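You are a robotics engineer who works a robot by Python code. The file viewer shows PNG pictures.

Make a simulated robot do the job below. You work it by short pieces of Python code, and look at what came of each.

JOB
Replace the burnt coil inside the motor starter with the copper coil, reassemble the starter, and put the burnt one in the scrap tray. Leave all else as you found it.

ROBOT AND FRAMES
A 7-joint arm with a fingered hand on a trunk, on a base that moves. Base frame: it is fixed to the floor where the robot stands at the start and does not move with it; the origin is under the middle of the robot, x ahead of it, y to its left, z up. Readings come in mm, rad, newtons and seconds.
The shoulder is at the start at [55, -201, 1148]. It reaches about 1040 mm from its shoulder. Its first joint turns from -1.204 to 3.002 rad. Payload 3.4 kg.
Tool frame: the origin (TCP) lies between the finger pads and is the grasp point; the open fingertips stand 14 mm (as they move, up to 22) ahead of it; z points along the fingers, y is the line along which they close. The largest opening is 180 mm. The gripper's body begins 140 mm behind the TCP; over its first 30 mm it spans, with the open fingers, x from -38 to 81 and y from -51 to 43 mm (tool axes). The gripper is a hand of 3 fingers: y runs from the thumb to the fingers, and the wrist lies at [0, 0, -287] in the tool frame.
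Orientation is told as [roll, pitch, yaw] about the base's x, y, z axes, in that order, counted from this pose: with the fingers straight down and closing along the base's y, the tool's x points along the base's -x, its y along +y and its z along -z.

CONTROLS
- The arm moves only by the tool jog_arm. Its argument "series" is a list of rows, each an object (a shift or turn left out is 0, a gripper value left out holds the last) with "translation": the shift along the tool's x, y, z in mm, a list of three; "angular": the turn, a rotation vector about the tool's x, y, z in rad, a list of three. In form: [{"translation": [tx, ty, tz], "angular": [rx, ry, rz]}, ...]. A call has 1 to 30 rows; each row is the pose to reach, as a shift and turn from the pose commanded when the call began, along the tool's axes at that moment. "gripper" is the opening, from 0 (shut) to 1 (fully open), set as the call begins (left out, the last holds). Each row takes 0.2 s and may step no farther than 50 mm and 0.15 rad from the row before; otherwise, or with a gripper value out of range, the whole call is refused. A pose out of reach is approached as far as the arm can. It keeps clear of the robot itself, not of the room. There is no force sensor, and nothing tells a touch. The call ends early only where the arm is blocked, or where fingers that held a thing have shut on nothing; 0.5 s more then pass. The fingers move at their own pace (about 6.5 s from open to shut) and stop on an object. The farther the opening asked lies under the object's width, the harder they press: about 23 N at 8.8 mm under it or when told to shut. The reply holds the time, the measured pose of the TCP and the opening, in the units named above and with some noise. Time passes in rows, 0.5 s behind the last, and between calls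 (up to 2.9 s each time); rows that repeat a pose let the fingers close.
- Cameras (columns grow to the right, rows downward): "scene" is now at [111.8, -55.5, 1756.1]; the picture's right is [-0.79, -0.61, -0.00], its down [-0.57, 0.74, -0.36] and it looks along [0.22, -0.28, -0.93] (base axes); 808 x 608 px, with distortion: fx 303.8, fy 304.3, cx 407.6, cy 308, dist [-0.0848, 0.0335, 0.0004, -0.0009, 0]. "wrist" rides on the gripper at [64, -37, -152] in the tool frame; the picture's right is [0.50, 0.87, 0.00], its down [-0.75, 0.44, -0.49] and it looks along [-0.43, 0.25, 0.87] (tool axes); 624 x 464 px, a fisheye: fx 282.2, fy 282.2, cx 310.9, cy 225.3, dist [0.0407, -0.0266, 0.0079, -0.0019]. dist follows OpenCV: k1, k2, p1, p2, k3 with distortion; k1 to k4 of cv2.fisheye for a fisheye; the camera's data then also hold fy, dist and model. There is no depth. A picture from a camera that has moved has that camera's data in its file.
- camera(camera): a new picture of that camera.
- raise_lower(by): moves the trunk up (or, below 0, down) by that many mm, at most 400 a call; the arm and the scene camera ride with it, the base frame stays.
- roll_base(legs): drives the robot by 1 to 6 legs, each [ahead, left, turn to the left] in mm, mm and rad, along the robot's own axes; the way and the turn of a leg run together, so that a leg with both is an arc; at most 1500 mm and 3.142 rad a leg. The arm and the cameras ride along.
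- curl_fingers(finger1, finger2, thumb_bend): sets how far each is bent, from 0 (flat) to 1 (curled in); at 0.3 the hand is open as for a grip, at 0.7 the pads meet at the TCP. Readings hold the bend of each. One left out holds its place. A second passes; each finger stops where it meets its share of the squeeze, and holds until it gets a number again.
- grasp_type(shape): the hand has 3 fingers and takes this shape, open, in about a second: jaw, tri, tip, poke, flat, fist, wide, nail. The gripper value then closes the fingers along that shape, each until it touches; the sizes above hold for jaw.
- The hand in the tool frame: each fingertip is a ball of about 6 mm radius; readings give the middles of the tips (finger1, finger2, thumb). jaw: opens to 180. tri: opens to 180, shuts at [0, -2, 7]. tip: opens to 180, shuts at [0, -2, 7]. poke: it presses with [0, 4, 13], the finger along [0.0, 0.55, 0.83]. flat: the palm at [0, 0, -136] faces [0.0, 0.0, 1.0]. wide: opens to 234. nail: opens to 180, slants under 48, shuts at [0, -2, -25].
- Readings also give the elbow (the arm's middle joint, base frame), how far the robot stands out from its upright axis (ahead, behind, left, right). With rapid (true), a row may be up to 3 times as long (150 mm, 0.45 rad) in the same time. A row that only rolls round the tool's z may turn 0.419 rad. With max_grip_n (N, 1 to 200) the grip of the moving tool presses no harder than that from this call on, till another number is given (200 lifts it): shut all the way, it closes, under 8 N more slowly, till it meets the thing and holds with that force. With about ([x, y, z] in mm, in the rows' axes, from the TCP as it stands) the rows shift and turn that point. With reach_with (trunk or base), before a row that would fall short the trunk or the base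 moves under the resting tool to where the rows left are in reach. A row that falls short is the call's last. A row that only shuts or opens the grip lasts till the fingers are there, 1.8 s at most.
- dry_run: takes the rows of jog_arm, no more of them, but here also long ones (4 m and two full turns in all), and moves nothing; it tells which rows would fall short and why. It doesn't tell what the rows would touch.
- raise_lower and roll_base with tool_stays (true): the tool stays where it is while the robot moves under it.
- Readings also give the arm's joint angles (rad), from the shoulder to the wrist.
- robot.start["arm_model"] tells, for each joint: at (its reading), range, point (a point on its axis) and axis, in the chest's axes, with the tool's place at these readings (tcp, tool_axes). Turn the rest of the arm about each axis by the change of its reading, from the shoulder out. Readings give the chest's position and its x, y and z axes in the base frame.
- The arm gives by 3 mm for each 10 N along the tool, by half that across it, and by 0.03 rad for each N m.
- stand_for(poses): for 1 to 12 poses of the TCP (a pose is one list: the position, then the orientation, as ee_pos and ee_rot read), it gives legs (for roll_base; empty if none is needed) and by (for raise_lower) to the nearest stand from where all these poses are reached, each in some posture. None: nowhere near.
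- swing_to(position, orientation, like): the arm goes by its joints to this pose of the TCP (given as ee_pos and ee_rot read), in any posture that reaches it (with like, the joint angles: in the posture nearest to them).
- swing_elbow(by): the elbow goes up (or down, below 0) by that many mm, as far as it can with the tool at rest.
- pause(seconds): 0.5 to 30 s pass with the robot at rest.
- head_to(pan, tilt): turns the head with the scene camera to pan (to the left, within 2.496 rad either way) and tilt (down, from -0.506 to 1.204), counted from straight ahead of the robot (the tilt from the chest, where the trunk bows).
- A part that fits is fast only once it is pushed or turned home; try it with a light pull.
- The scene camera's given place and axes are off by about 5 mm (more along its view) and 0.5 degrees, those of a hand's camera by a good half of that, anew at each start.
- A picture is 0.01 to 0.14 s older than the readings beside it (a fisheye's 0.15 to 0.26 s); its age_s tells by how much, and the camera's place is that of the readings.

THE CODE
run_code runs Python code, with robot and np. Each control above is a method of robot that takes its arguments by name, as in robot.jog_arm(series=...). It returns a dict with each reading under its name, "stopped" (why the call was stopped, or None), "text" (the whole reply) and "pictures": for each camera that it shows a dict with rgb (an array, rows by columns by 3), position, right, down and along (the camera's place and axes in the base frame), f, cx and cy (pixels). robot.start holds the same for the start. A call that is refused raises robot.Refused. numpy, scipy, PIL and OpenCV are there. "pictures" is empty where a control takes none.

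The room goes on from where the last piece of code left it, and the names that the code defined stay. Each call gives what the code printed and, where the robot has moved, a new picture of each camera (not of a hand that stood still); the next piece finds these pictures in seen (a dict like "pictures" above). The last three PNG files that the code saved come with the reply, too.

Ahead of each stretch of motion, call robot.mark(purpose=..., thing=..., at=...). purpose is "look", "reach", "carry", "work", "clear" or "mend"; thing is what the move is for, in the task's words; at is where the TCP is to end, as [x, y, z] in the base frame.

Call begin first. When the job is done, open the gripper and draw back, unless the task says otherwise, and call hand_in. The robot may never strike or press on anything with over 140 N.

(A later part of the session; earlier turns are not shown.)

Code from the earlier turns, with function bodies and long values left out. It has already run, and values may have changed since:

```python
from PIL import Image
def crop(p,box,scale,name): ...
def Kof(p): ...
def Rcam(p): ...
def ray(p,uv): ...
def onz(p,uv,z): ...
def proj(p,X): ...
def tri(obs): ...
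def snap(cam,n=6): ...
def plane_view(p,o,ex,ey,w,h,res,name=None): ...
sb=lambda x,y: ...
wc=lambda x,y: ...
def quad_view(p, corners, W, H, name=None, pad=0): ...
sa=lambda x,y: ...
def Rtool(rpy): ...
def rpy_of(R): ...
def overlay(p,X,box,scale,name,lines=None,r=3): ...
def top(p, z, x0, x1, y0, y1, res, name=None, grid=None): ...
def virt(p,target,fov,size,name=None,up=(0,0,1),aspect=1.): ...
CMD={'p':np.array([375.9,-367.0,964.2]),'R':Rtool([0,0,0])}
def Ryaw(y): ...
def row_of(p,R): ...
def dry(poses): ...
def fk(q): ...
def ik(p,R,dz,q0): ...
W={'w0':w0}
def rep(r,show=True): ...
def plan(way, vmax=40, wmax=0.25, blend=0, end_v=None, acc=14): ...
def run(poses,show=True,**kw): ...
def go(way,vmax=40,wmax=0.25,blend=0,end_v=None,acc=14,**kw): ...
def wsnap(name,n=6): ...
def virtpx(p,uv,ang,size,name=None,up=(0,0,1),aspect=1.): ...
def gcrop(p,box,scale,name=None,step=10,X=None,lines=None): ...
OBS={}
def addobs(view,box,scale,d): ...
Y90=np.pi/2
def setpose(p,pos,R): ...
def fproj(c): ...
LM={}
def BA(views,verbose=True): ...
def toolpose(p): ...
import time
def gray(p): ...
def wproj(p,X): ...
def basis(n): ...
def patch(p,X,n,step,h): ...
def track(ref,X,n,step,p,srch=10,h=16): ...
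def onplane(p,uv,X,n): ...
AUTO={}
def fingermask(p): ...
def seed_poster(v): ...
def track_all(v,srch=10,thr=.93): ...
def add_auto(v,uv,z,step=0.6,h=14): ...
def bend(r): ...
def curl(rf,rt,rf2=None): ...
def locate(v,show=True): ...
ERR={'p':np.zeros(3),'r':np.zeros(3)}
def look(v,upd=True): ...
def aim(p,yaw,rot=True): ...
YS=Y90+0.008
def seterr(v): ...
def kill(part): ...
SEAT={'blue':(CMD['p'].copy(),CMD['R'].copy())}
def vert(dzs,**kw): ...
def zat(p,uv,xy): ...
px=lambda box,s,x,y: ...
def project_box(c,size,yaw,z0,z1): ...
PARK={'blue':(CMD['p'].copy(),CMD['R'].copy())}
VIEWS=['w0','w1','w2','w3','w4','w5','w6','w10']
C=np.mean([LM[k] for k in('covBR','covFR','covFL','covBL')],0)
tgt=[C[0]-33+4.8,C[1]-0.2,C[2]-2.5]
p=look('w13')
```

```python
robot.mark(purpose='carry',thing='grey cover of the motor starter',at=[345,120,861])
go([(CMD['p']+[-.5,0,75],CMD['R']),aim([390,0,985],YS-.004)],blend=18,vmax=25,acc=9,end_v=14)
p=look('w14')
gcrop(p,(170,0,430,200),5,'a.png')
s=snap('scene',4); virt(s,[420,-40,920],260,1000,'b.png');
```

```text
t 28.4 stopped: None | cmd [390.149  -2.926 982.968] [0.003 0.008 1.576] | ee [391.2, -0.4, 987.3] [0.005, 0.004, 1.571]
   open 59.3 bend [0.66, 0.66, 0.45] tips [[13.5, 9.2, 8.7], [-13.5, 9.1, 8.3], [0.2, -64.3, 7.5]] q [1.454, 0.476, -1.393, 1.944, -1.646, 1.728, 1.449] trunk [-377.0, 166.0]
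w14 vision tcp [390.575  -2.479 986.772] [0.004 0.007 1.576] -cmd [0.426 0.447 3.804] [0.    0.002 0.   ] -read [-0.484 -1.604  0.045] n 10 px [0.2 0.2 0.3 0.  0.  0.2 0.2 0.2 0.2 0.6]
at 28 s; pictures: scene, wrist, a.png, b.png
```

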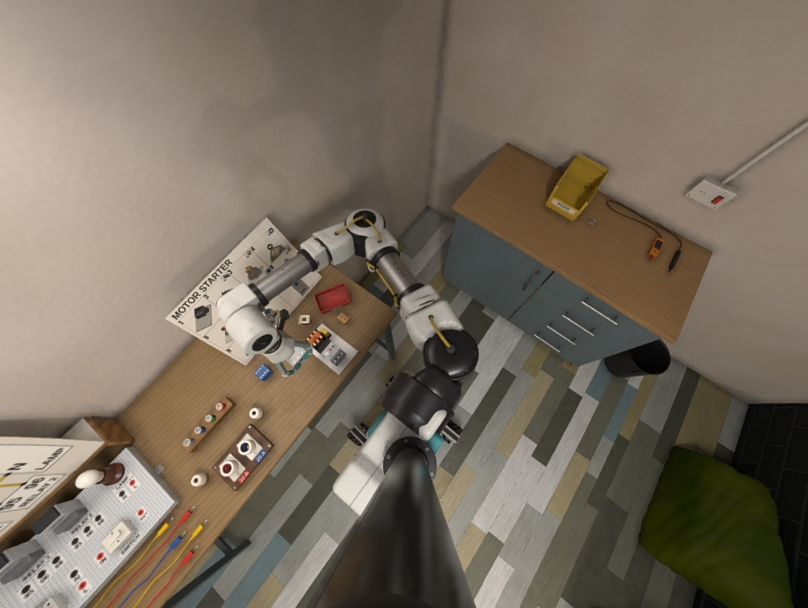

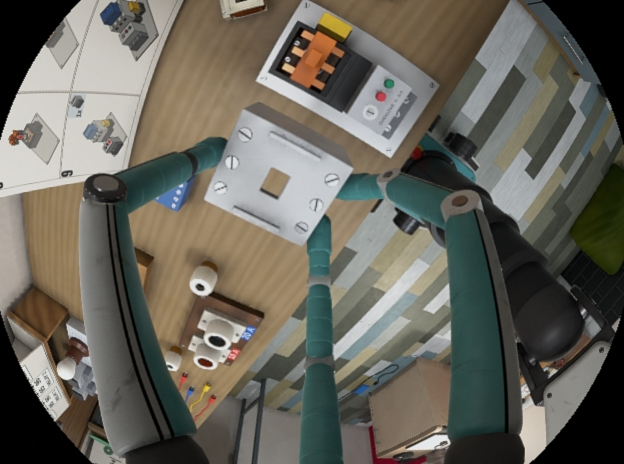

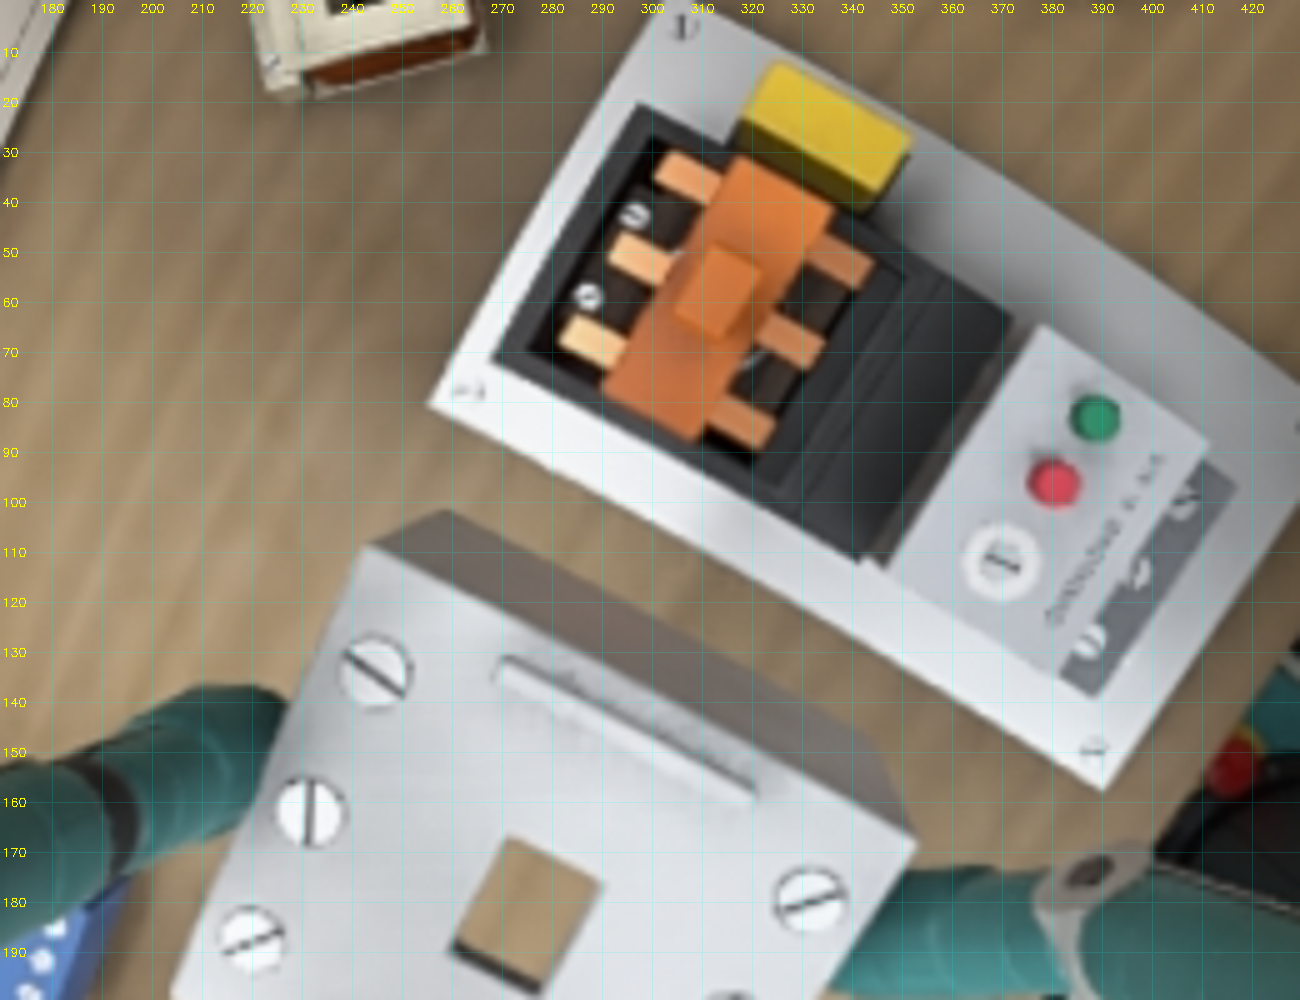

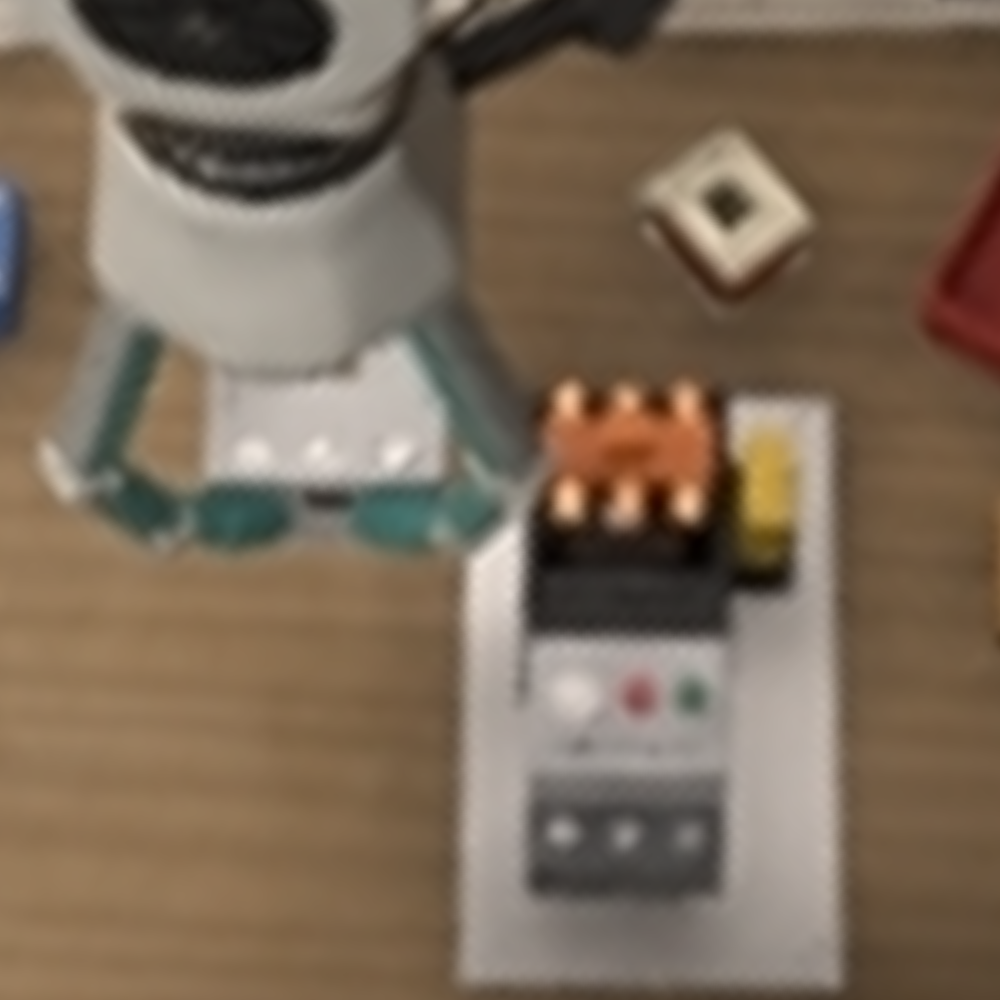

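```python
ERR['p']=np.array([0.5,2.2,2.8]); ERR['r']=np.array([.006,-.002,0])
go([aim([350,115,925],YS-.004),aim([350,115,860.5],YS-.004)],blend=40,end_v=7)
p=look('w15',False)
Image.fromarray(np.hstack([gcrop(W[v],(180,70,400,290),3.5) for v in('w14','w15')])).save('a.png')
```

```text
t 31.2 stopped: None | cmd [349.5 112.8 857.7] [0.002 0.006 1.575] | ee [349.7, 116.4, 861.6] [0.002, 0.002, 1.572]
   open 59.3 bend [0.66, 0.66, 0.45] tips [[13.5, 9.2, 8.7], [-13.5, 9.1, 8.3], [0.2, -64.3, 7.5]] q [1.292, 0.173, -1.564, 1.778, -1.874, 1.59, 1.599] trunk [-377.0, 166.0]
no landmarks
w15 vision tcp [348.845 116.714 861.852] [0.    0.    1.575] -cmd [-0.655  3.914  4.152] [ 0.006 -0.002 -0.   ] -read [0. 0. 0.] n 0 px
at 31 s; pictures: scene, wrist, a.png
```

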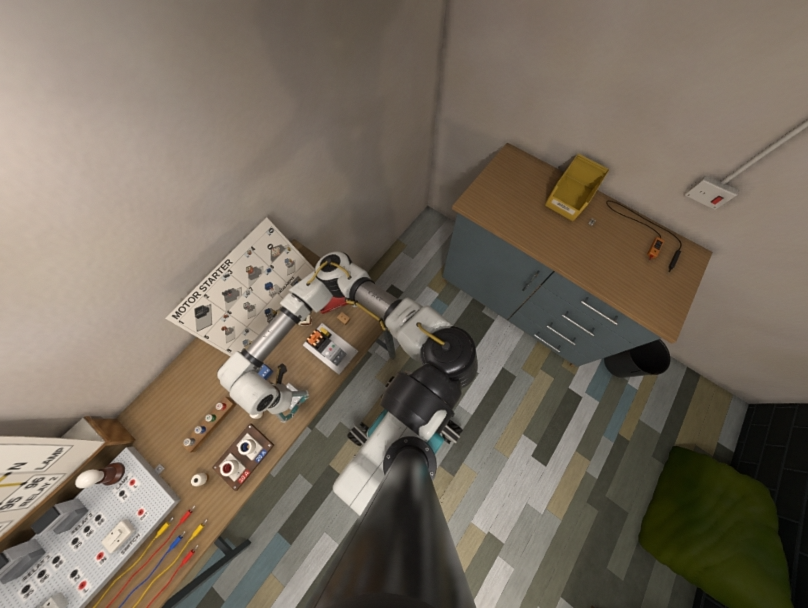

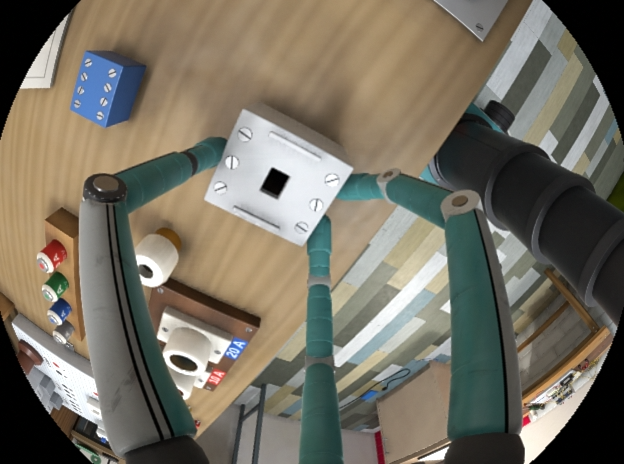

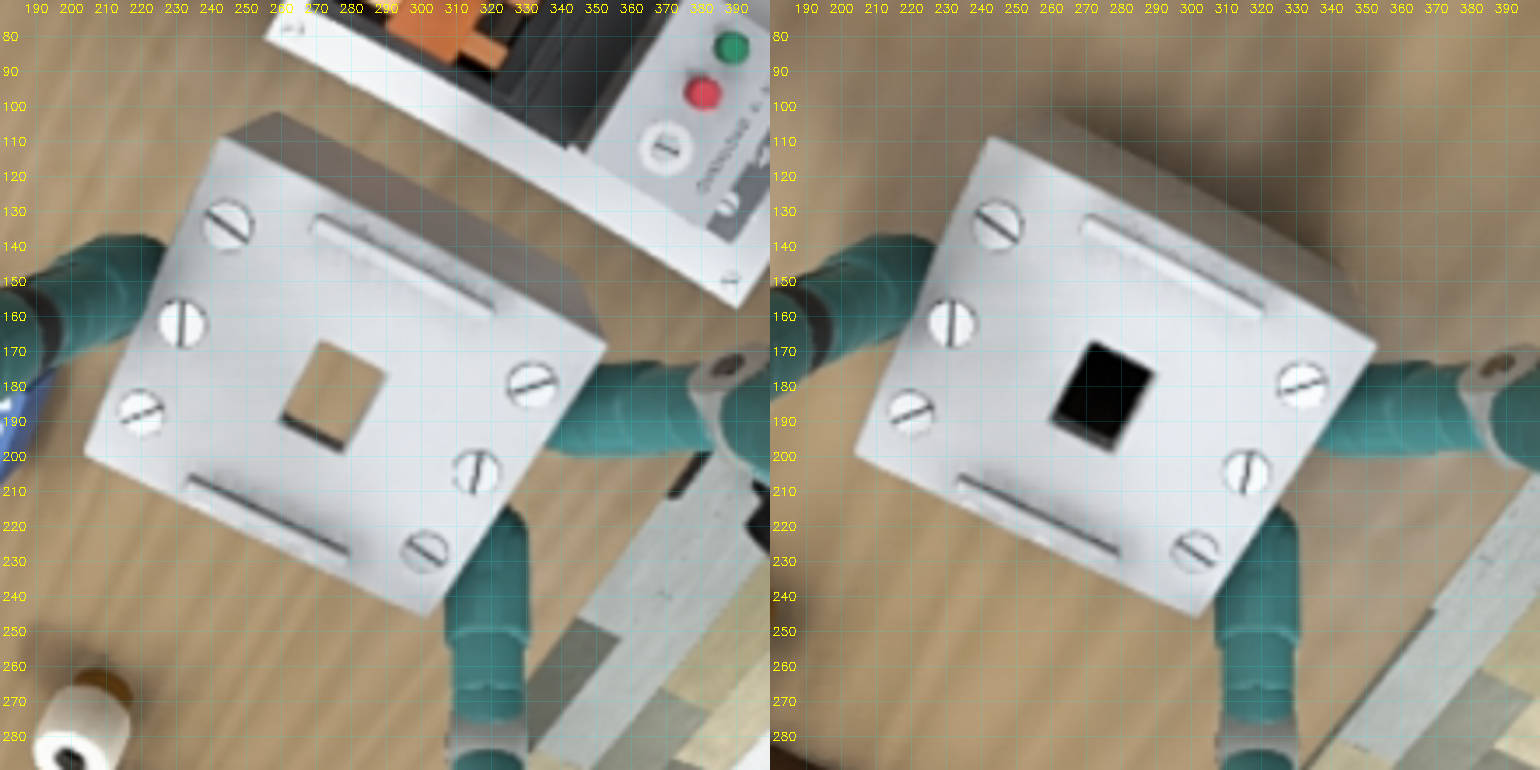

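```python
PARK['cover']=(CMD['p'].copy(),CMD['R'].copy())
robot.mark(purpose='clear',thing='grey cover of the motor starter',at=[350,115,900])
curl(32,74)
look('w16',False)
ERR['p']=np.array([-.8,2.2,3.]); ERR['r']=np.array([.007,-.002,0])
robot.mark(purpose='reach',thing='contact carrier of the motor starter',at=[430,-78.5,935])
go([(CMD['p']+[0,0,65],CMD['R']),aim([400,0,950],YS),aim([430,-78.5,950],YS),aim([430,-78.5,935],YS)],blend=28)
p=look('w17')
Image.fromarray(np.hstack([gcrop(W[v],(180,70,400,290),3.5) for v in('w15','w16')])).save('b.png')
gcrop(p,(240,90,390,230),8,'a.png');
gcrop(W['w14'],(255,5,385,125),9,'c.png');
```

```text
t 32.3 stopped: None | cmd [349.5 112.8 857.7] [0.002 0.006 1.575] | ee [349.2, 115.8, 862.2] [0.0, 0.002, 1.572]
   open 82.9 bend [0.58, 0.58, 0.39] tips [[28.3, 16.5, 8.1], [-28.8, 17.2, 7.0], [0.5, -77.4, 6.9]] q [1.29, 0.175, -1.566, 1.78, -1.876, 1.588, 1.6] trunk [-377.0, 166.0]
no landmarks
w16 vision tcp [349.576 115.379 861.734] [-0.001  0.001  1.574] -cmd [0.076 2.579 4.034] [ 0.005 -0.003 -0.   ] -read [0. 0. 0.] n 0 px 
t 34.8 stopped: None | cmd [430.8 -80.7 932. ] [0.002 0.007 1.579] | ee [430.6, -78.4, 935.2] [0.0, 0.002, 1.572]
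   open 82.8 bend [0.58, 0.58, 0.39] tips [[28.3, 16.5, 8.1], [-28.8, 17.2, 7.0], [0.5, -77.4, 6.9]] q [1.379, 0.682, -1.424, 1.923, -1.728, 1.641, 1.222] trunk [-377.0, 166.0]
w17 vision tcp [430.114 -77.938 934.552] [ 0.    -0.     1.576] -cmd [-0.686  2.762  2.552] [ 0.007 -0.002 -0.002] -read [ 0.133  0.244 -0.354] n 15 px [0.  0.1 0.1 0.1 0.1 0.  0.1 0.  0.1 0.1 0.1 0.1 0.1 0.1 0.1]
at 35 s; pictures: scene, wrist, b.png, a.png, c.png
```

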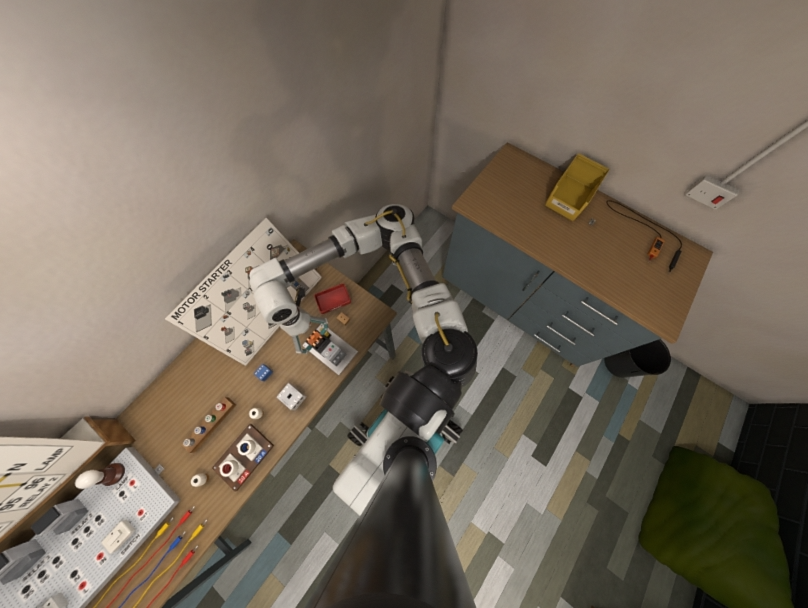

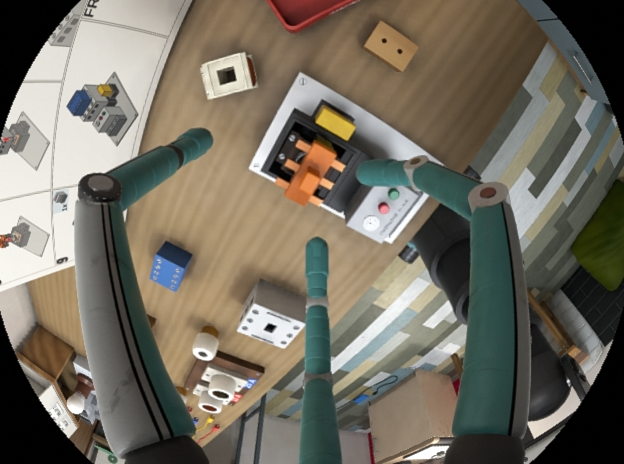

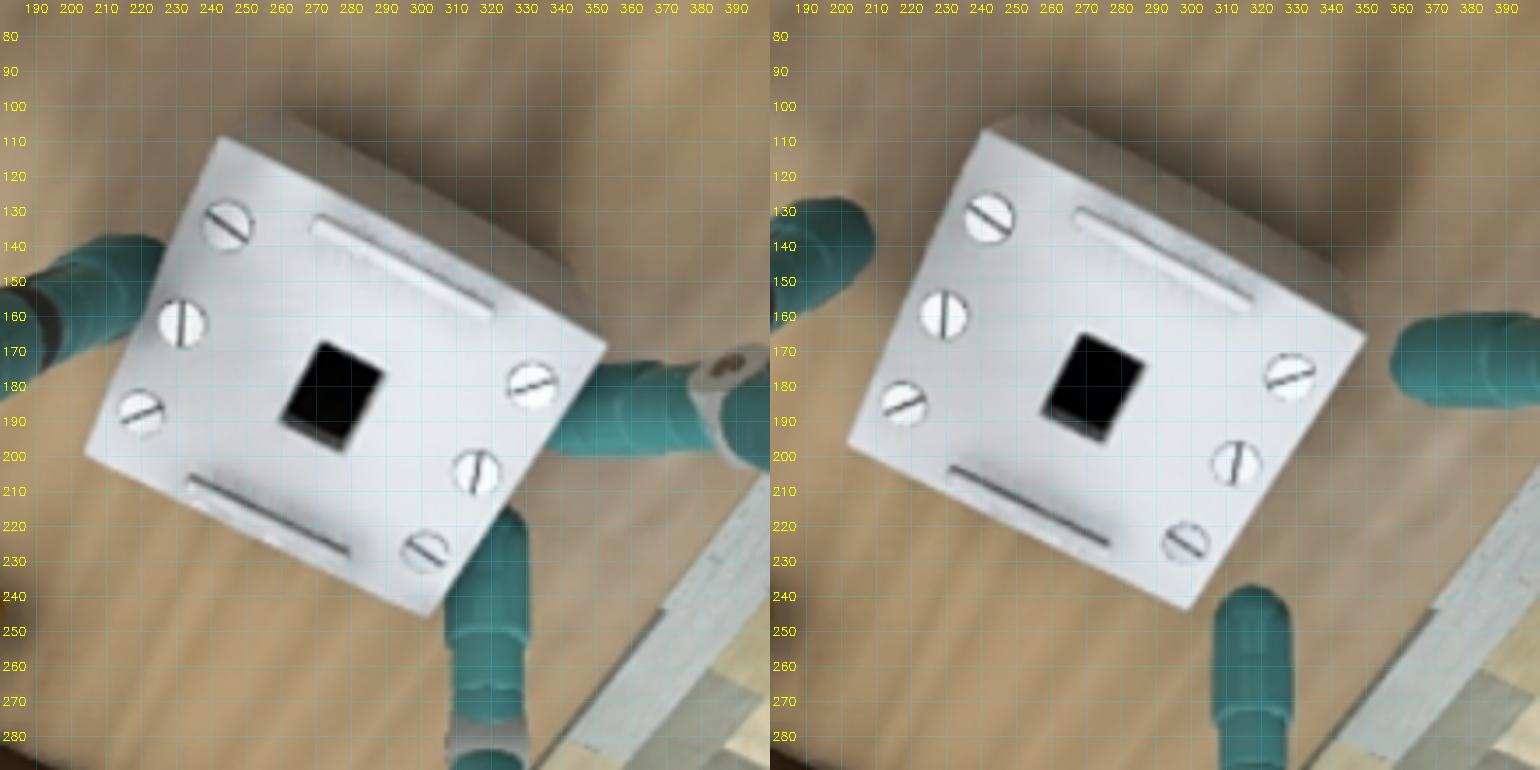

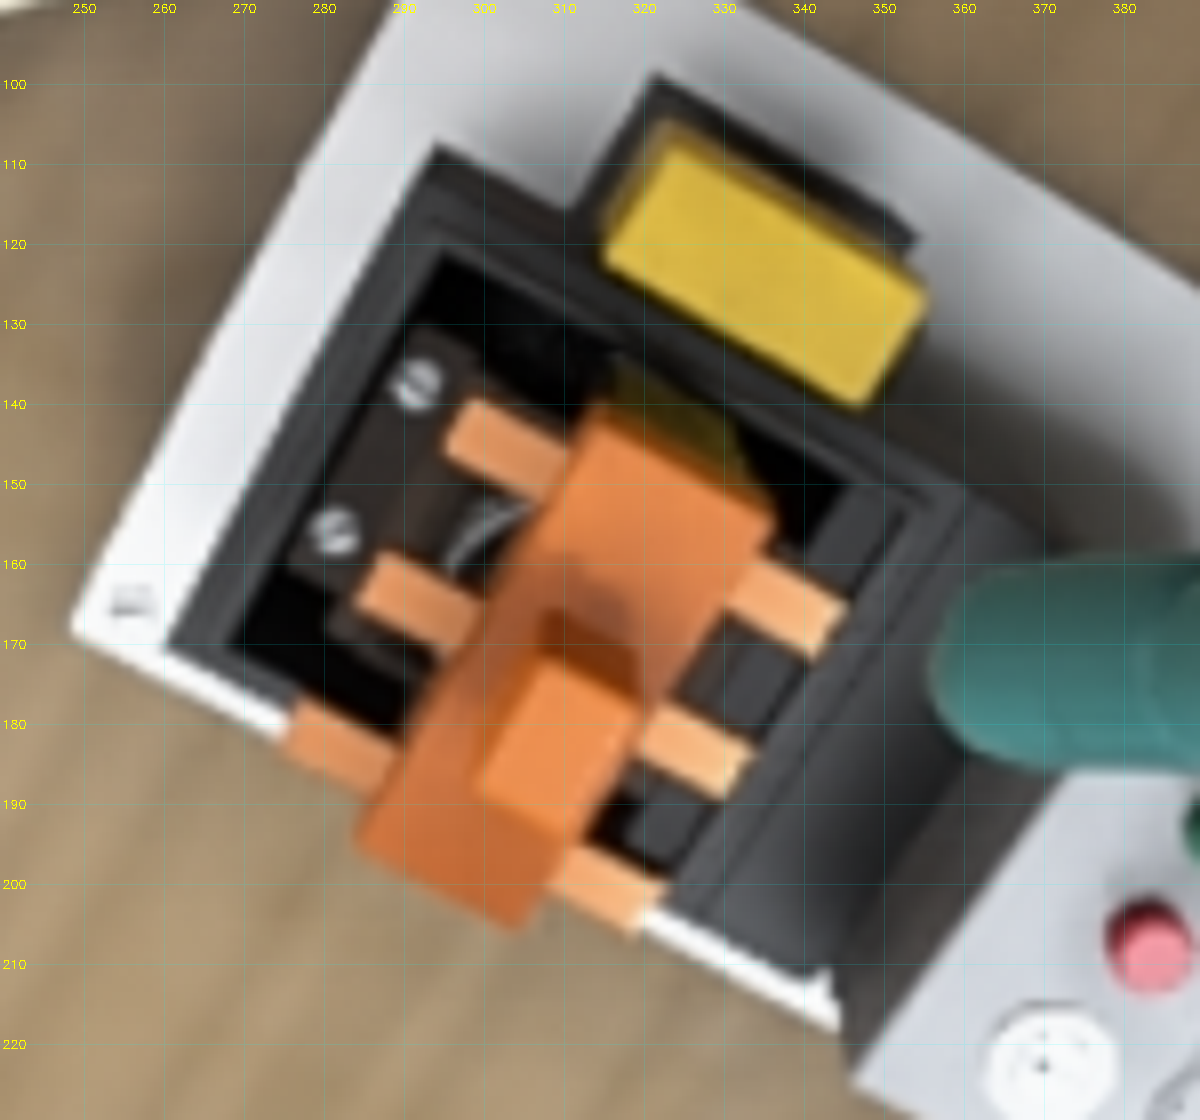

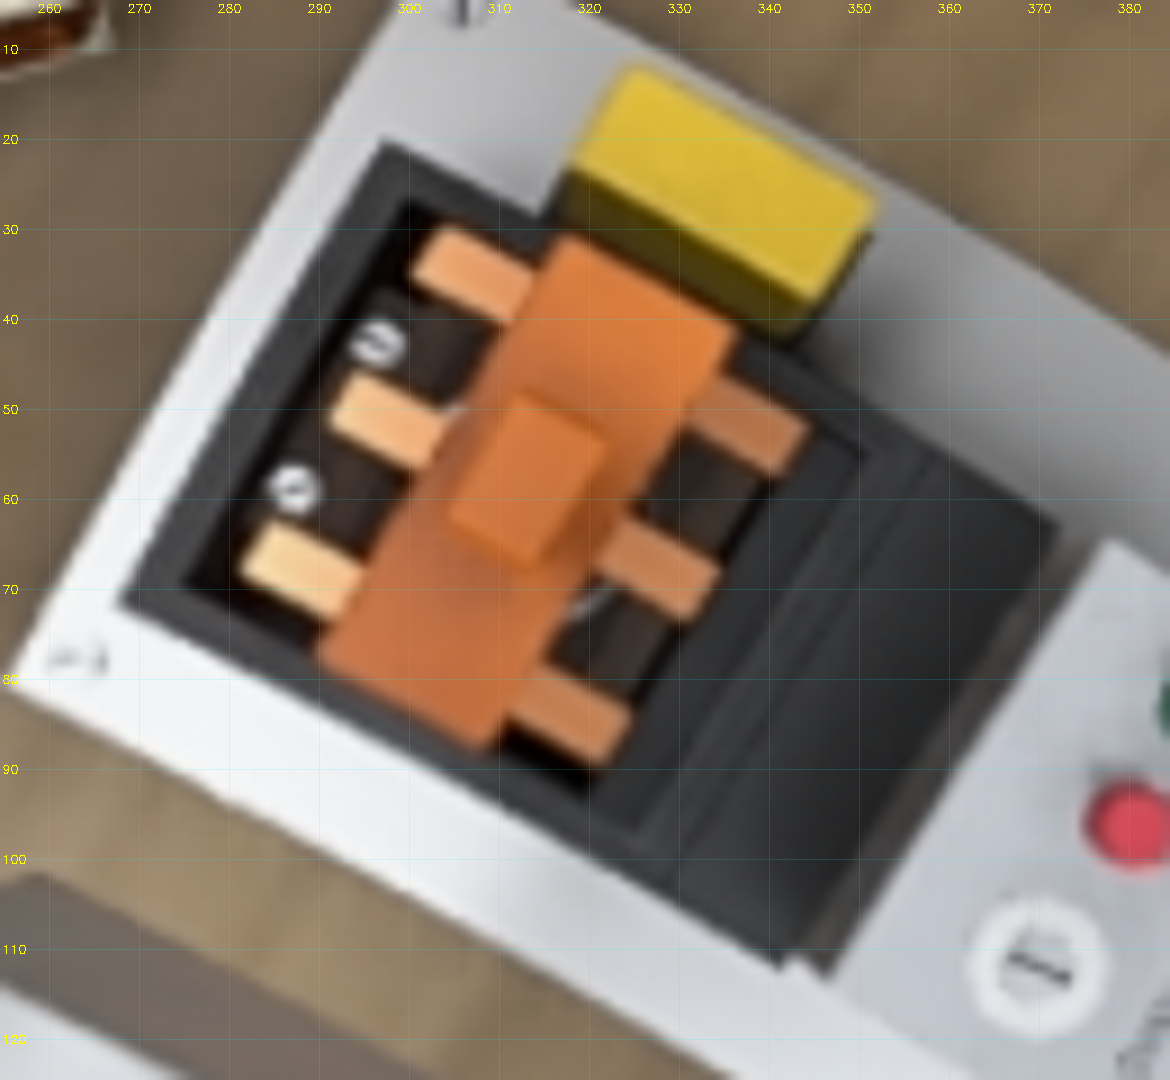

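```python
addobs('w17',(240,90),8,dict(carBR=(594,420),carFR=(777,525),carFL=(519,937),carBL=(349,842),stBR=(545,657),stFR=(642,713),stFL=(567,838),stBL=(472,785),stbBR=(548,607),stbFR=(636,655),
  brRB1=(474,397),brRB2=(441,451),brMB1=(386,549),brMB2=(354,601),brLB1=(303,695),brLB2=(275,746),brRF1=(850,604),brRF2=(815,659),brMF1=(757,752),brMF2=(724,802),brLF1=(670,889),
  tsR=(417,384),tsL=(335,530),plBL=(66,631),relBL=(850,1081),yelFL=(861,411),yelBL=(599,260),inBR=(442,250),inBL=(224,645),basBL=(163,648),carbBR=(622,352),carbFR=(735,418)))
addobs('w14',(255,5),9,dict(carBR=(566,231),carFR=(741,327),carFL=(485,753),carBL=(310,657),stBR=(519,391),stFR=(610,440),stFL=(532,572),stBL=(441,521),
  brRB1=(444,222),brRB2=(410,274),brMB1=(355,370),brMB2=(325,423),brLB1=(267,517),brLB2=(238,572),brRF1=(812,424),brRF2=(779,478),brMF1=(724,571),brMF2=(691,625),brLF1=(635,716),
  tsR=(378,342),tsL=(294,489),plBL=(4,684),relBL=(829,977),yelFL=(814,302),yelBL=(565,165),inBR=(407,199),inBL=(183,583),basBL=(116,603),relBR=(1109,537)))
add_auto('w17',OBS['plBL']['w17'],822)
for a in AUTO.values():
    if a.get('part')=='cover': a['dead']=False
for v in('w2','w3','w4','w6','w11','w12'): track_all(v,10,.85)
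kill('cover')
print([track_all(v,srch=8,thr=.9) for v in W])
VIEWS=['w0','w1','w2','w3','w4','w5','w6','w10','w11','w12','w13','w14','w17']
t=time.time();BA(VIEWS);print(time.time()-t)
for k in OBS:
    if k[0]!='_' and 'w17' in OBS[k] and k in LM: print(k,LM[k],[np.round(np.linalg.norm(proj(W[v],LM[k])[0]-uv),1).item() for v,uv in OBS[k].items()])
for k in('covBR','covFR','covFL','covBL','plBR','plFR','plFL'): print(k,LM[k])
for k,a in AUTO.items():
    if a.get('part') and k in LM: print(a['part'],LM[k],list(OBS[k]))
def bright(p,g=.55):
    q=dict(p); q['rgb']=(255*(p['rgb']/255.)**g).astype(np.uint8); return q
Image.fromarray(np.hstack([top(bright(W[v]),856,385,485,-125,-25,7,grid=10) for v in('w14','w17')])).save('a.png')
ims=[virtpx(W['w14'],(27,140),.22,600),virtpx(W['w17'],(22,238),.22,600)]
Image.fromarray(np.hstack(ims)).save('b.png')
```

```text
[11, 16, 19, 2, 12, 13, 13, 0, 0, 1, 11, 9, 12, 12, 12, 0, 0, 15]
w0 tcp [ 374.637 -367.677  964.366] [-0.002  0.002  0.002] ee- [ 1.263  0.677 -0.166] cam- [-0.574 -0.573  0.514] n 33 med px 0.13
w1 tcp [ 374.081 -367.151 1084.599] [-0.006 -0.001  0.003] ee- [-0.181 -0.649  0.001] cam- [0.931 0.576 0.544] n 50 med px 0.15
w2 tcp [ 440.724 -168.507 1010.641] [-0.003 -0.007  0.602] ee- [-1.124 -0.393  1.159] cam- [-1.041  0.946 -0.22 ] n 58 med px 0.13
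w3 tcp [414.199 -81.89  978.716] [-0.    -0.003  1.555] ee- [ 0.101  1.49  -0.816] cam- [ 0.157  1.187 -1.446] n 47 med px 0.16
w4 tcp [416.042 -76.245 924.097] [ 0.003 -0.008  1.581] ee- [ 0.958 -1.055  0.903] cam- [ 0.157 -0.353  0.459] n 29 med px 0.12
w5 tcp [419.183 -78.709 924.068] [0.002 0.003 1.58 ] ee- [-0.783 -0.891  0.232] cam- [-2.063  0.613  0.241] n 17 med px 0.05
w6 tcp [418.578 -78.208 949.863] [0.006 0.003 1.581] ee- [ 0.122 -0.792 -0.363] cam- [ 0.284 -0.671 -0.507] n 13 med px 0.02
w10 tcp [406.734 -79.914 926.619] [-0.004 -0.     1.573] ee- [ 1.566 -1.086 -1.719] cam- [-0.455 -0.31  -1.32 ] n 26 med px 0.08
w11 tcp [408.08  -77.259 897.096] [-0.003  0.002  1.574] ee- [ 0.12  -0.541 -0.196] cam- [-0.39   0.585 -0.341] n 23 med px 0.06
w12 tcp [408.232 -77.246 895.11 ] [0.    0.001 1.574] ee- [ 0.568 -0.854 -0.01 ] cam- [ 0.752 -0.187  0.603] n 15 med px 0.05
w13 tcp [408.999 -77.152 915.99 ] [-0.002  0.001  1.574] ee- [ 0.501 -0.248  1.11 ] cam- [-1.146 -0.157  1.385] n 12 med px 0.03
w14 tcp [390.595  -2.62  986.896] [0.003 0.007 1.575] ee- [0.605 2.22  0.404] cam- [ 0.301  1.122 -0.798] n 41 med px 0.1
w17 tcp [430.285 -77.83  934.745] [ 0.    -0.     1.576] ee- [ 0.315 -0.57   0.455] cam- [-0.945 -0.087 -0.106] n 44 med px 0.07
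mount [-5.674 -0.308  2.381] [0.007 0.006 0.003] tip [ 1.619 -0.836] sd [0.39  0.268 1.14  0.224 0.243 0.32  0.326 0.935] cost 168.90498727209214
3.2081968784332275
relBL [386.318 -52.484 879.913] [0.5, 0.3, 0.2, 0.5, 0.2, 0.3, 0.4, 0.3]
yelFL [ 422.486 -111.224  873.343] [0.3, 0.6, 0.2, 0.3, 0.8, 0.2, 0.4, 0.5, 0.6]
yelBL [ 450.681 -111.412  872.943] [1.1, 0.2, 0.3, 0.4, 0.7, 0.2, 0.1, 1.1, 1.2]
carBR [ 445.654 -100.925  892.879] [0.3, 0.4]
carFR [ 427.53  -101.05   893.797] [0.2, 0.2]
carFL [427.065 -54.737 892.239] [0.0, 0.0]
carBL [445.451 -54.806 891.077] [0.1, 0.2]
stBR [440.788 -84.214 906.746] [0.2, 0.2]
stFR [431.772 -84.305 908.005] [0.0, 0.1]
stFL [431.433 -71.039 906.972] [0.3, 0.3]
stBL [440.573 -71.05  906.304] [0.1, 0.1]
brRB1 [455.518 -96.862 889.808] [0.0, 0.0]
brRB2 [455.673 -91.08  889.281] [0.1, 0.1]
brMB1 [455.544 -80.658 888.641] [0.1, 0.1]
brMB2 [455.62  -74.873 888.22 ] [0.1, 0.1]
brLB1 [455.666 -64.557 888.336] [0.2, 0.2]
brLB2 [455.576 -58.662 887.891] [0.1, 0.1]
brRF1 [417.124 -97.322 889.313] [0.0, 0.0]
brRF2 [417.024 -91.262 889.223] [0.0, 0.0]
brMF1 [416.796 -80.928 889.296] [0.0, 0.0]
brMF2 [416.702 -74.966 888.75 ] [0.0, 0.0]
brLF1 [416.623 -64.86  889.021] [0.2, 0.2]
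tsR [458.932 -87.579 852.151] [0.1, 0.1]
tsL [458.849 -69.259 851.124] [0.0, 0.0]
plBL [480.998 -33.595 822.136] [0.1, 0.1]
inBR [ 463.562 -101.994  857.915] [0.0, 0.0]
inBL [463.454 -54.735 858.733] [0.1, 0.2]
basBL [469.154 -49.515 854.175] [0.0, 0.0]
covBR [ 469.325 -106.881  899.667]
covFR [ 403.329 -107.453  900.142]
covFL [403.254 -48.937 899.007]
covBL [468.768 -50.401 901.561]
plBR [ 481.713 -137.856  821.76 ]
plFR [ 306.079 -138.933  822.495]
plFL [305.202 -34.07  821.706]
blue [448.3   -93.453 930.699] ['w4', 'w2', 'w3', 'w5']
blue [448.388 -63.095 930.384] ['w4', 'w2', 'w5']
blue [424.302 -93.707 930.827] ['w4', 'w2', 'w3', 'w5']
blue [424.404 -63.757 931.242] ['w4', 'w2', 'w3', 'w5']
cover [462.502 -95.549 900.579] ['w10', 'w11', 'w12']
cover [462.339 -79.009 902.741] ['w10', 'w11']
cover [462.382 -61.411 900.86 ] ['w10', 'w11', 'w12']
cover [409.984 -95.215 897.643] ['w10', 'w11']
cover [409.417 -77.142 896.317] ['w10', 'w11', 'w12']
at 35 s; pictures: a.png, b.png
```

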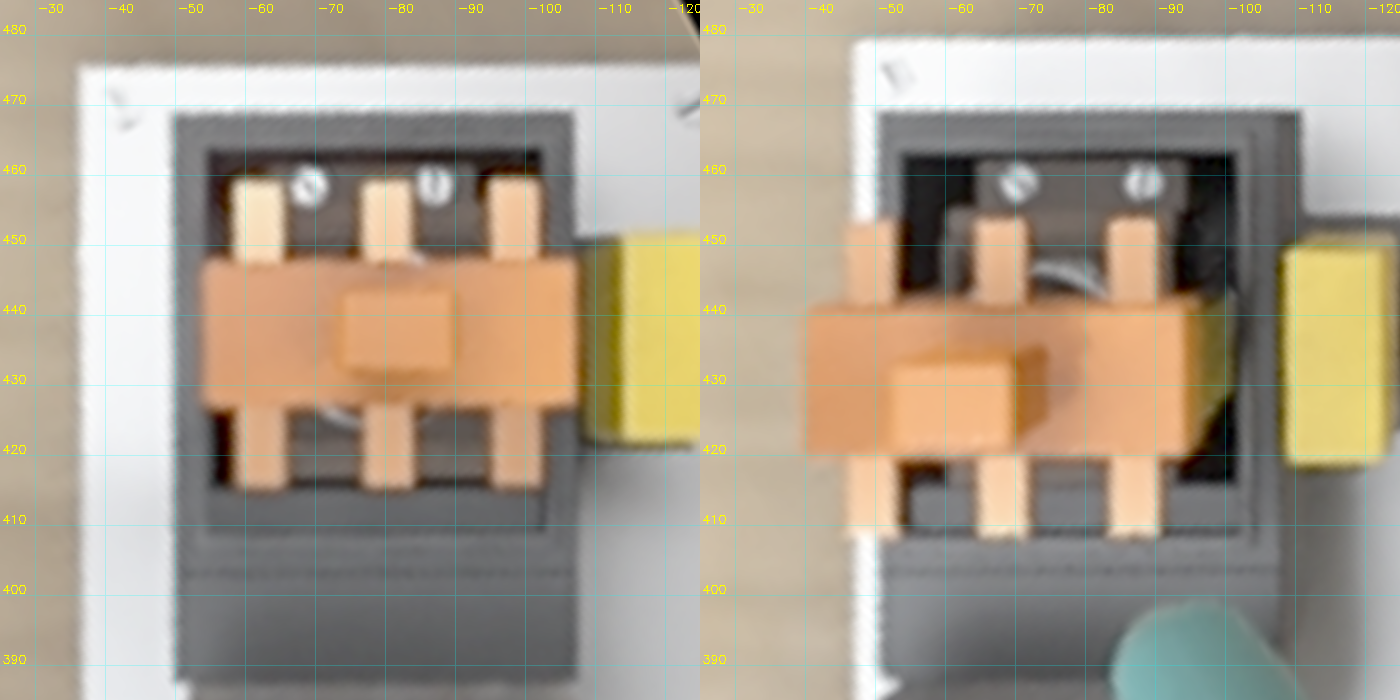

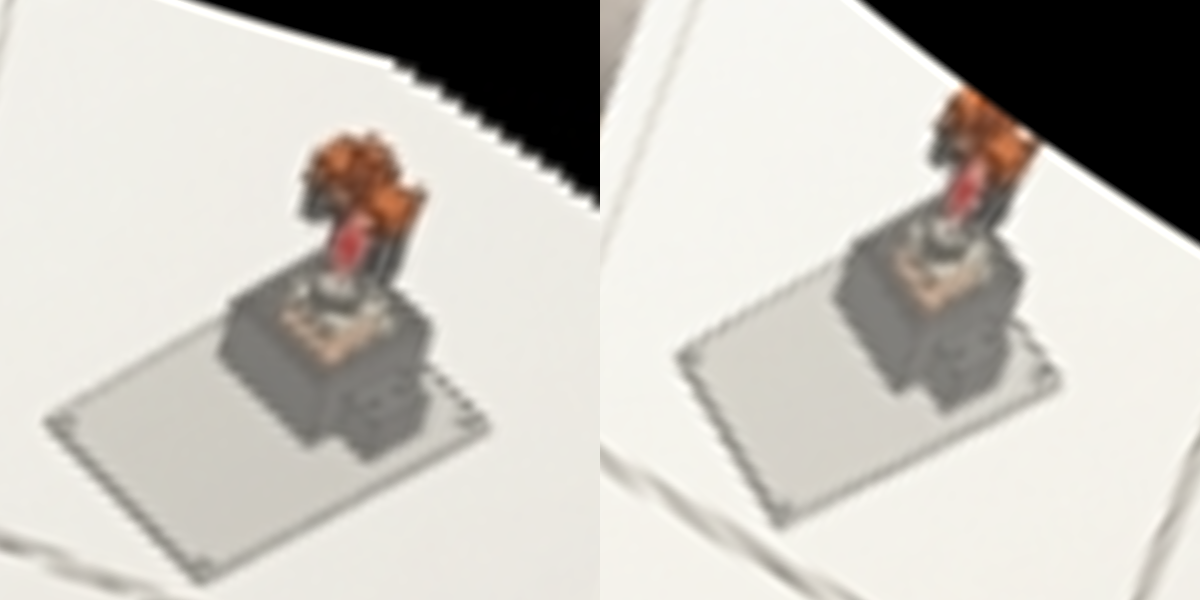

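```python
seterr('w17')
YS=Y90+0.006
robot.mark(purpose='reach',thing='contact carrier of the motor starter',at=[436.2,-77.7,908])
curl(19,19)
go([aim([436.2,-77.7,925],YS),aim([436.2,-77.7,908],YS)],vmax=12,end_v=5,acc=8,blend=4)
p=look('w18')
gcrop(p,(240,110,390,250),8,'a.png');
```

```text
ERR {'p': array([-0.515,  2.87 ,  2.745]), 'r': array([ 0.007, -0.002, -0.003])}
t 36.1 stopped: None | cmd [430.8 -80.7 932. ] [0.002 0.007 1.579] | ee [430.6, -78.1, 935.4] [0.0, 0.002, 1.572]
   open 19.2 bend [0.64, 0.64, 0.65] tips [[16.7, 10.6, 7.3], [-16.9, 9.9, 6.8], [0.3, -20.5, 7.7]] q [1.379, 0.681, -1.424, 1.925, -1.728, 1.641, 1.223] trunk [-377.0, 166.0]
t 37.3 stopped: None | cmd [436.715 -80.57  905.255] [0.002 0.007 1.58 ] | ee [437.2, -77.7, 908.3] [0.004, -0.001, 1.581]
   open 18.9 bend [0.64, 0.64, 0.65] tips [[16.7, 10.6, 7.3], [-16.9, 9.9, 6.8], [0.3, -20.5, 7.7]] q [1.344, 0.675, -1.445, 1.89, -1.768, 1.604, 1.189] trunk [-377.0, 166.0]
w18 vision tcp [436.558 -77.419 909.987] [0.002 0.    1.577] -cmd [-0.156  3.151  4.731] [ 0.007  0.    -0.002] -read [-0.622 -0.155  1.79 ] n 13 px [0.  0.1 0.  0.1 0.  0.  0.1 0.1 0.1 0.  0.  0.3 0.3]
at 37 s; pictures: scene, wrist, a.png
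```

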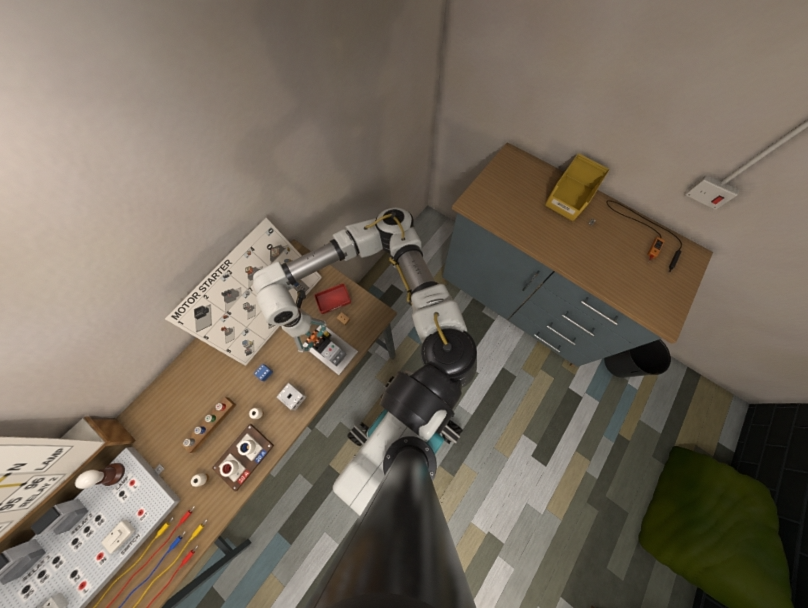

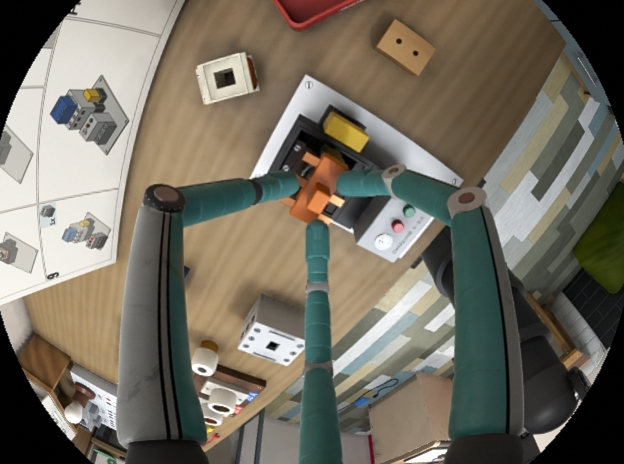

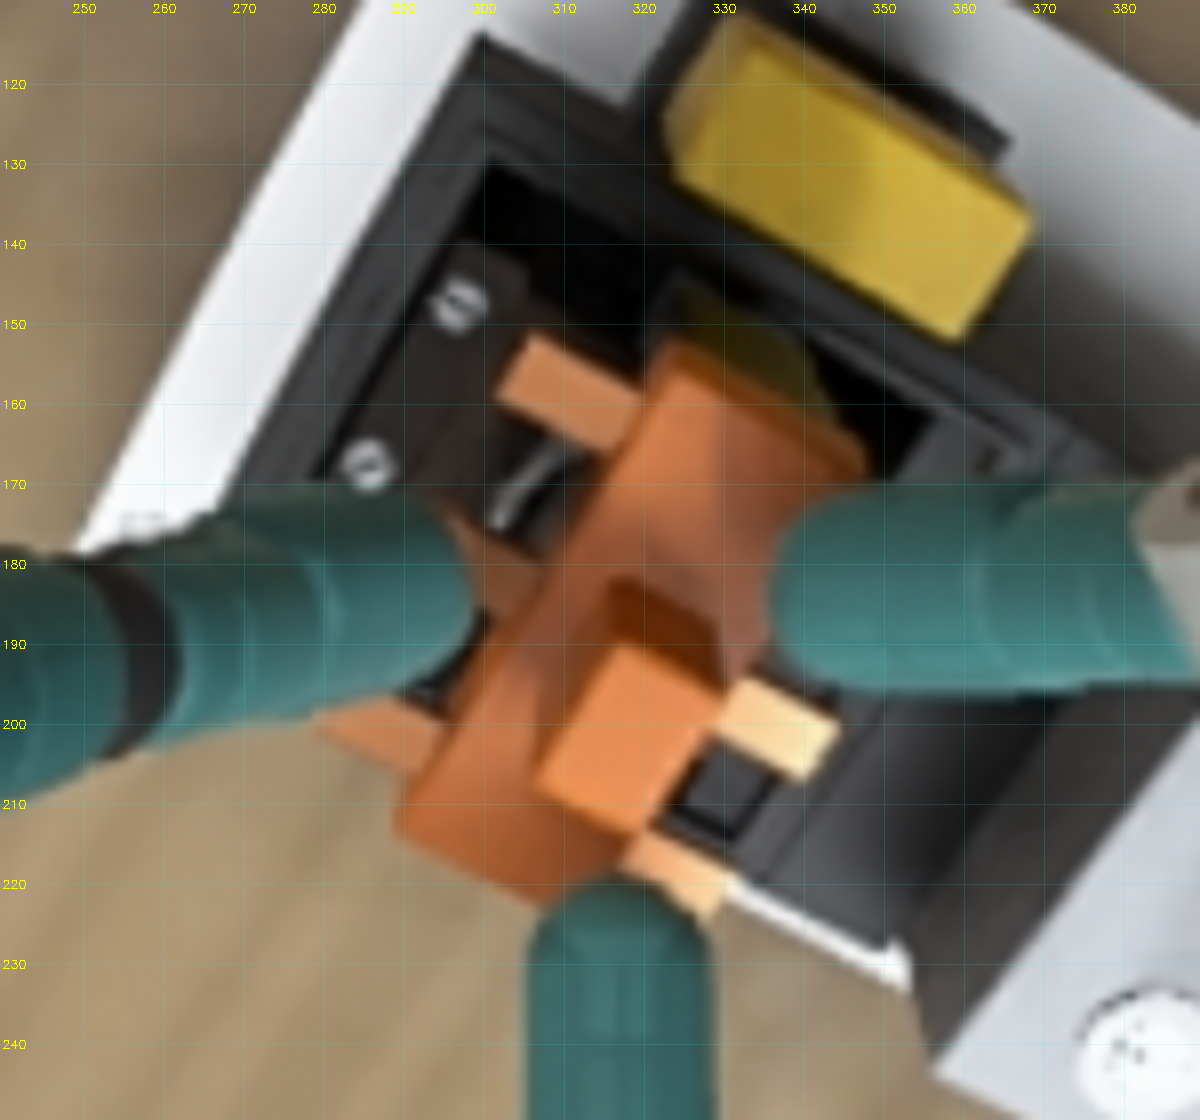

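```python
p=look('w18b')
print(np.abs(W['w18']['rgb'].astype(int)-p['rgb']).mean(), p['raw'][0],W['w18']['raw'][0])
gcrop(bright(p,.7),(240,110,390,250),8,'a.png',X=[LM[k] for k in LM if k[:2] in('ca','st','br','ts')]);
```

```text
w18b vision tcp [436.559 -77.419 909.947] [0.002 0.    1.577] -cmd [-0.156  3.151  4.691] [ 0.007  0.    -0.002] -read [-0.622 -0.155  1.75 ] n 15 px [0.  0.1 0.  0.1 0.  0.  0.  0.1 0.1 0.1 0.  0.3 0.  0.3 0.1]
0.6987248563218391 [ 475.2 -140.2 1060.1] [ 475.2 -140.2 1060.1]
at 37 s; pictures: a.png
```

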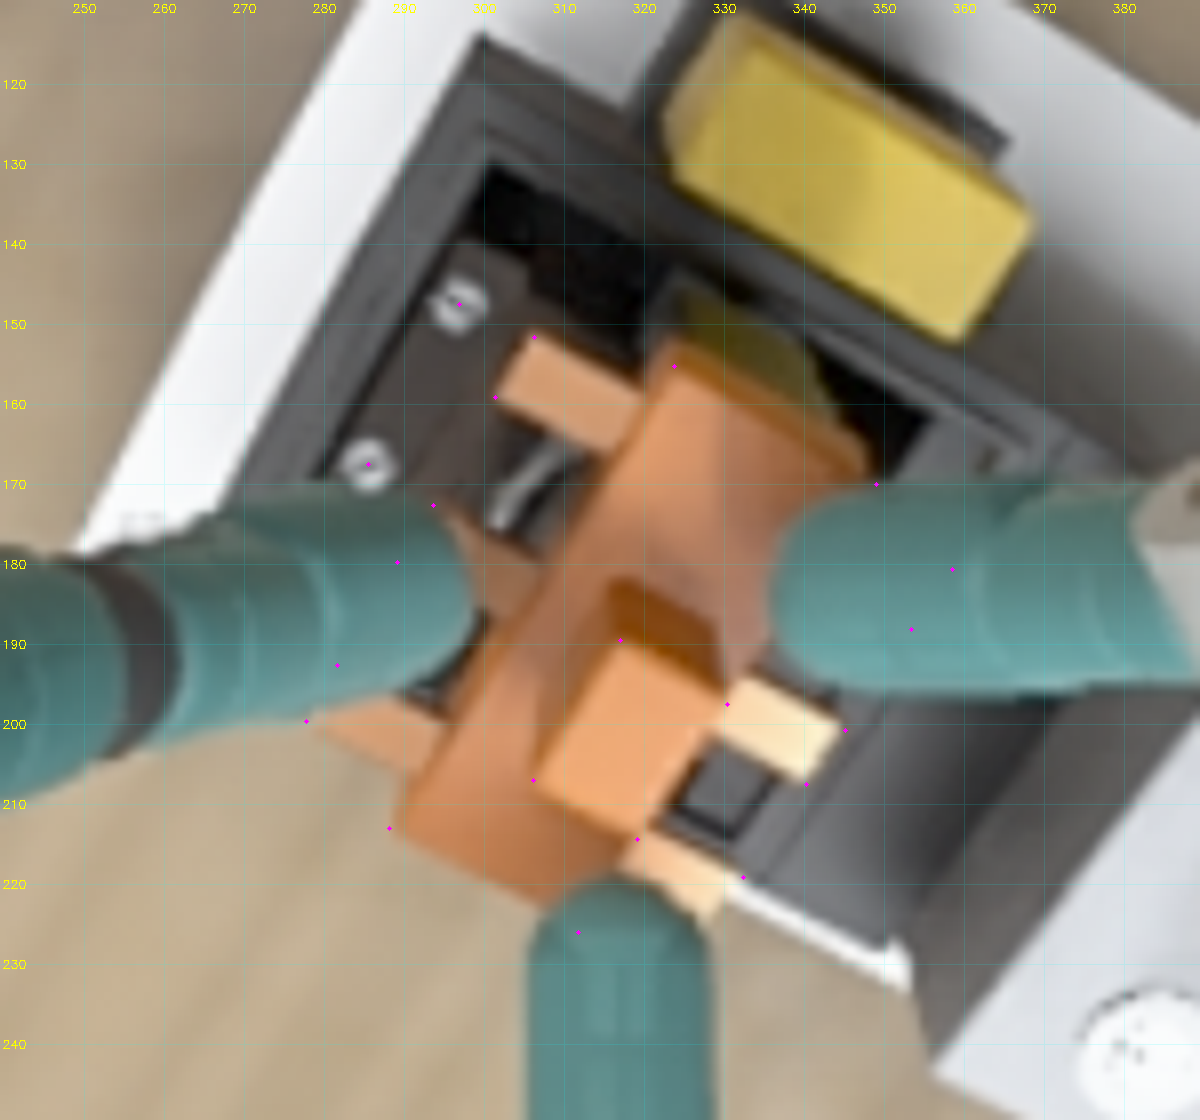

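```python
del W['w18b']
for o in OBS.values(): o.pop('w18b',None)
vert([0],gripper=0,max_grip_n=15)
p=look('w19')
gcrop(bright(p,.7),(240,110,390,250),8,'a.png',X=[LM[k] for k in LM if k[:2] in('ca','st','br','ts')]);
```

```text
t 38.8 stopped: None | cmd [436.715 -80.57  905.255] [0.002 0.007 1.58 ] | ee [437.4, -79.1, 908.7] [0.004, -0.001, 1.581]
   open 10.2 bend [0.68, 0.68, 0.69] tips [[9.8, 4.8, 6.2], [-11.1, 4.2, 5.9], [-0.3, -5.9, 6.7]] q [1.342, 0.675, -1.445, 1.89, -1.768, 1.604, 1.187] trunk [-377.0, 166.0]
w19 vision tcp [436.872 -77.661 907.125] [0.003 0.001 1.584] -cmd [0.157 2.909 1.87 ] [0.007 0.002 0.004] -read [-0.264  0.564 -1.253] n 12 px [0.  0.1 0.1 0.1 0.  0.1 0.1 0.2 0.1 0.1 0.1 0.2]
at 39 s; pictures: scene, wrist, a.png
```

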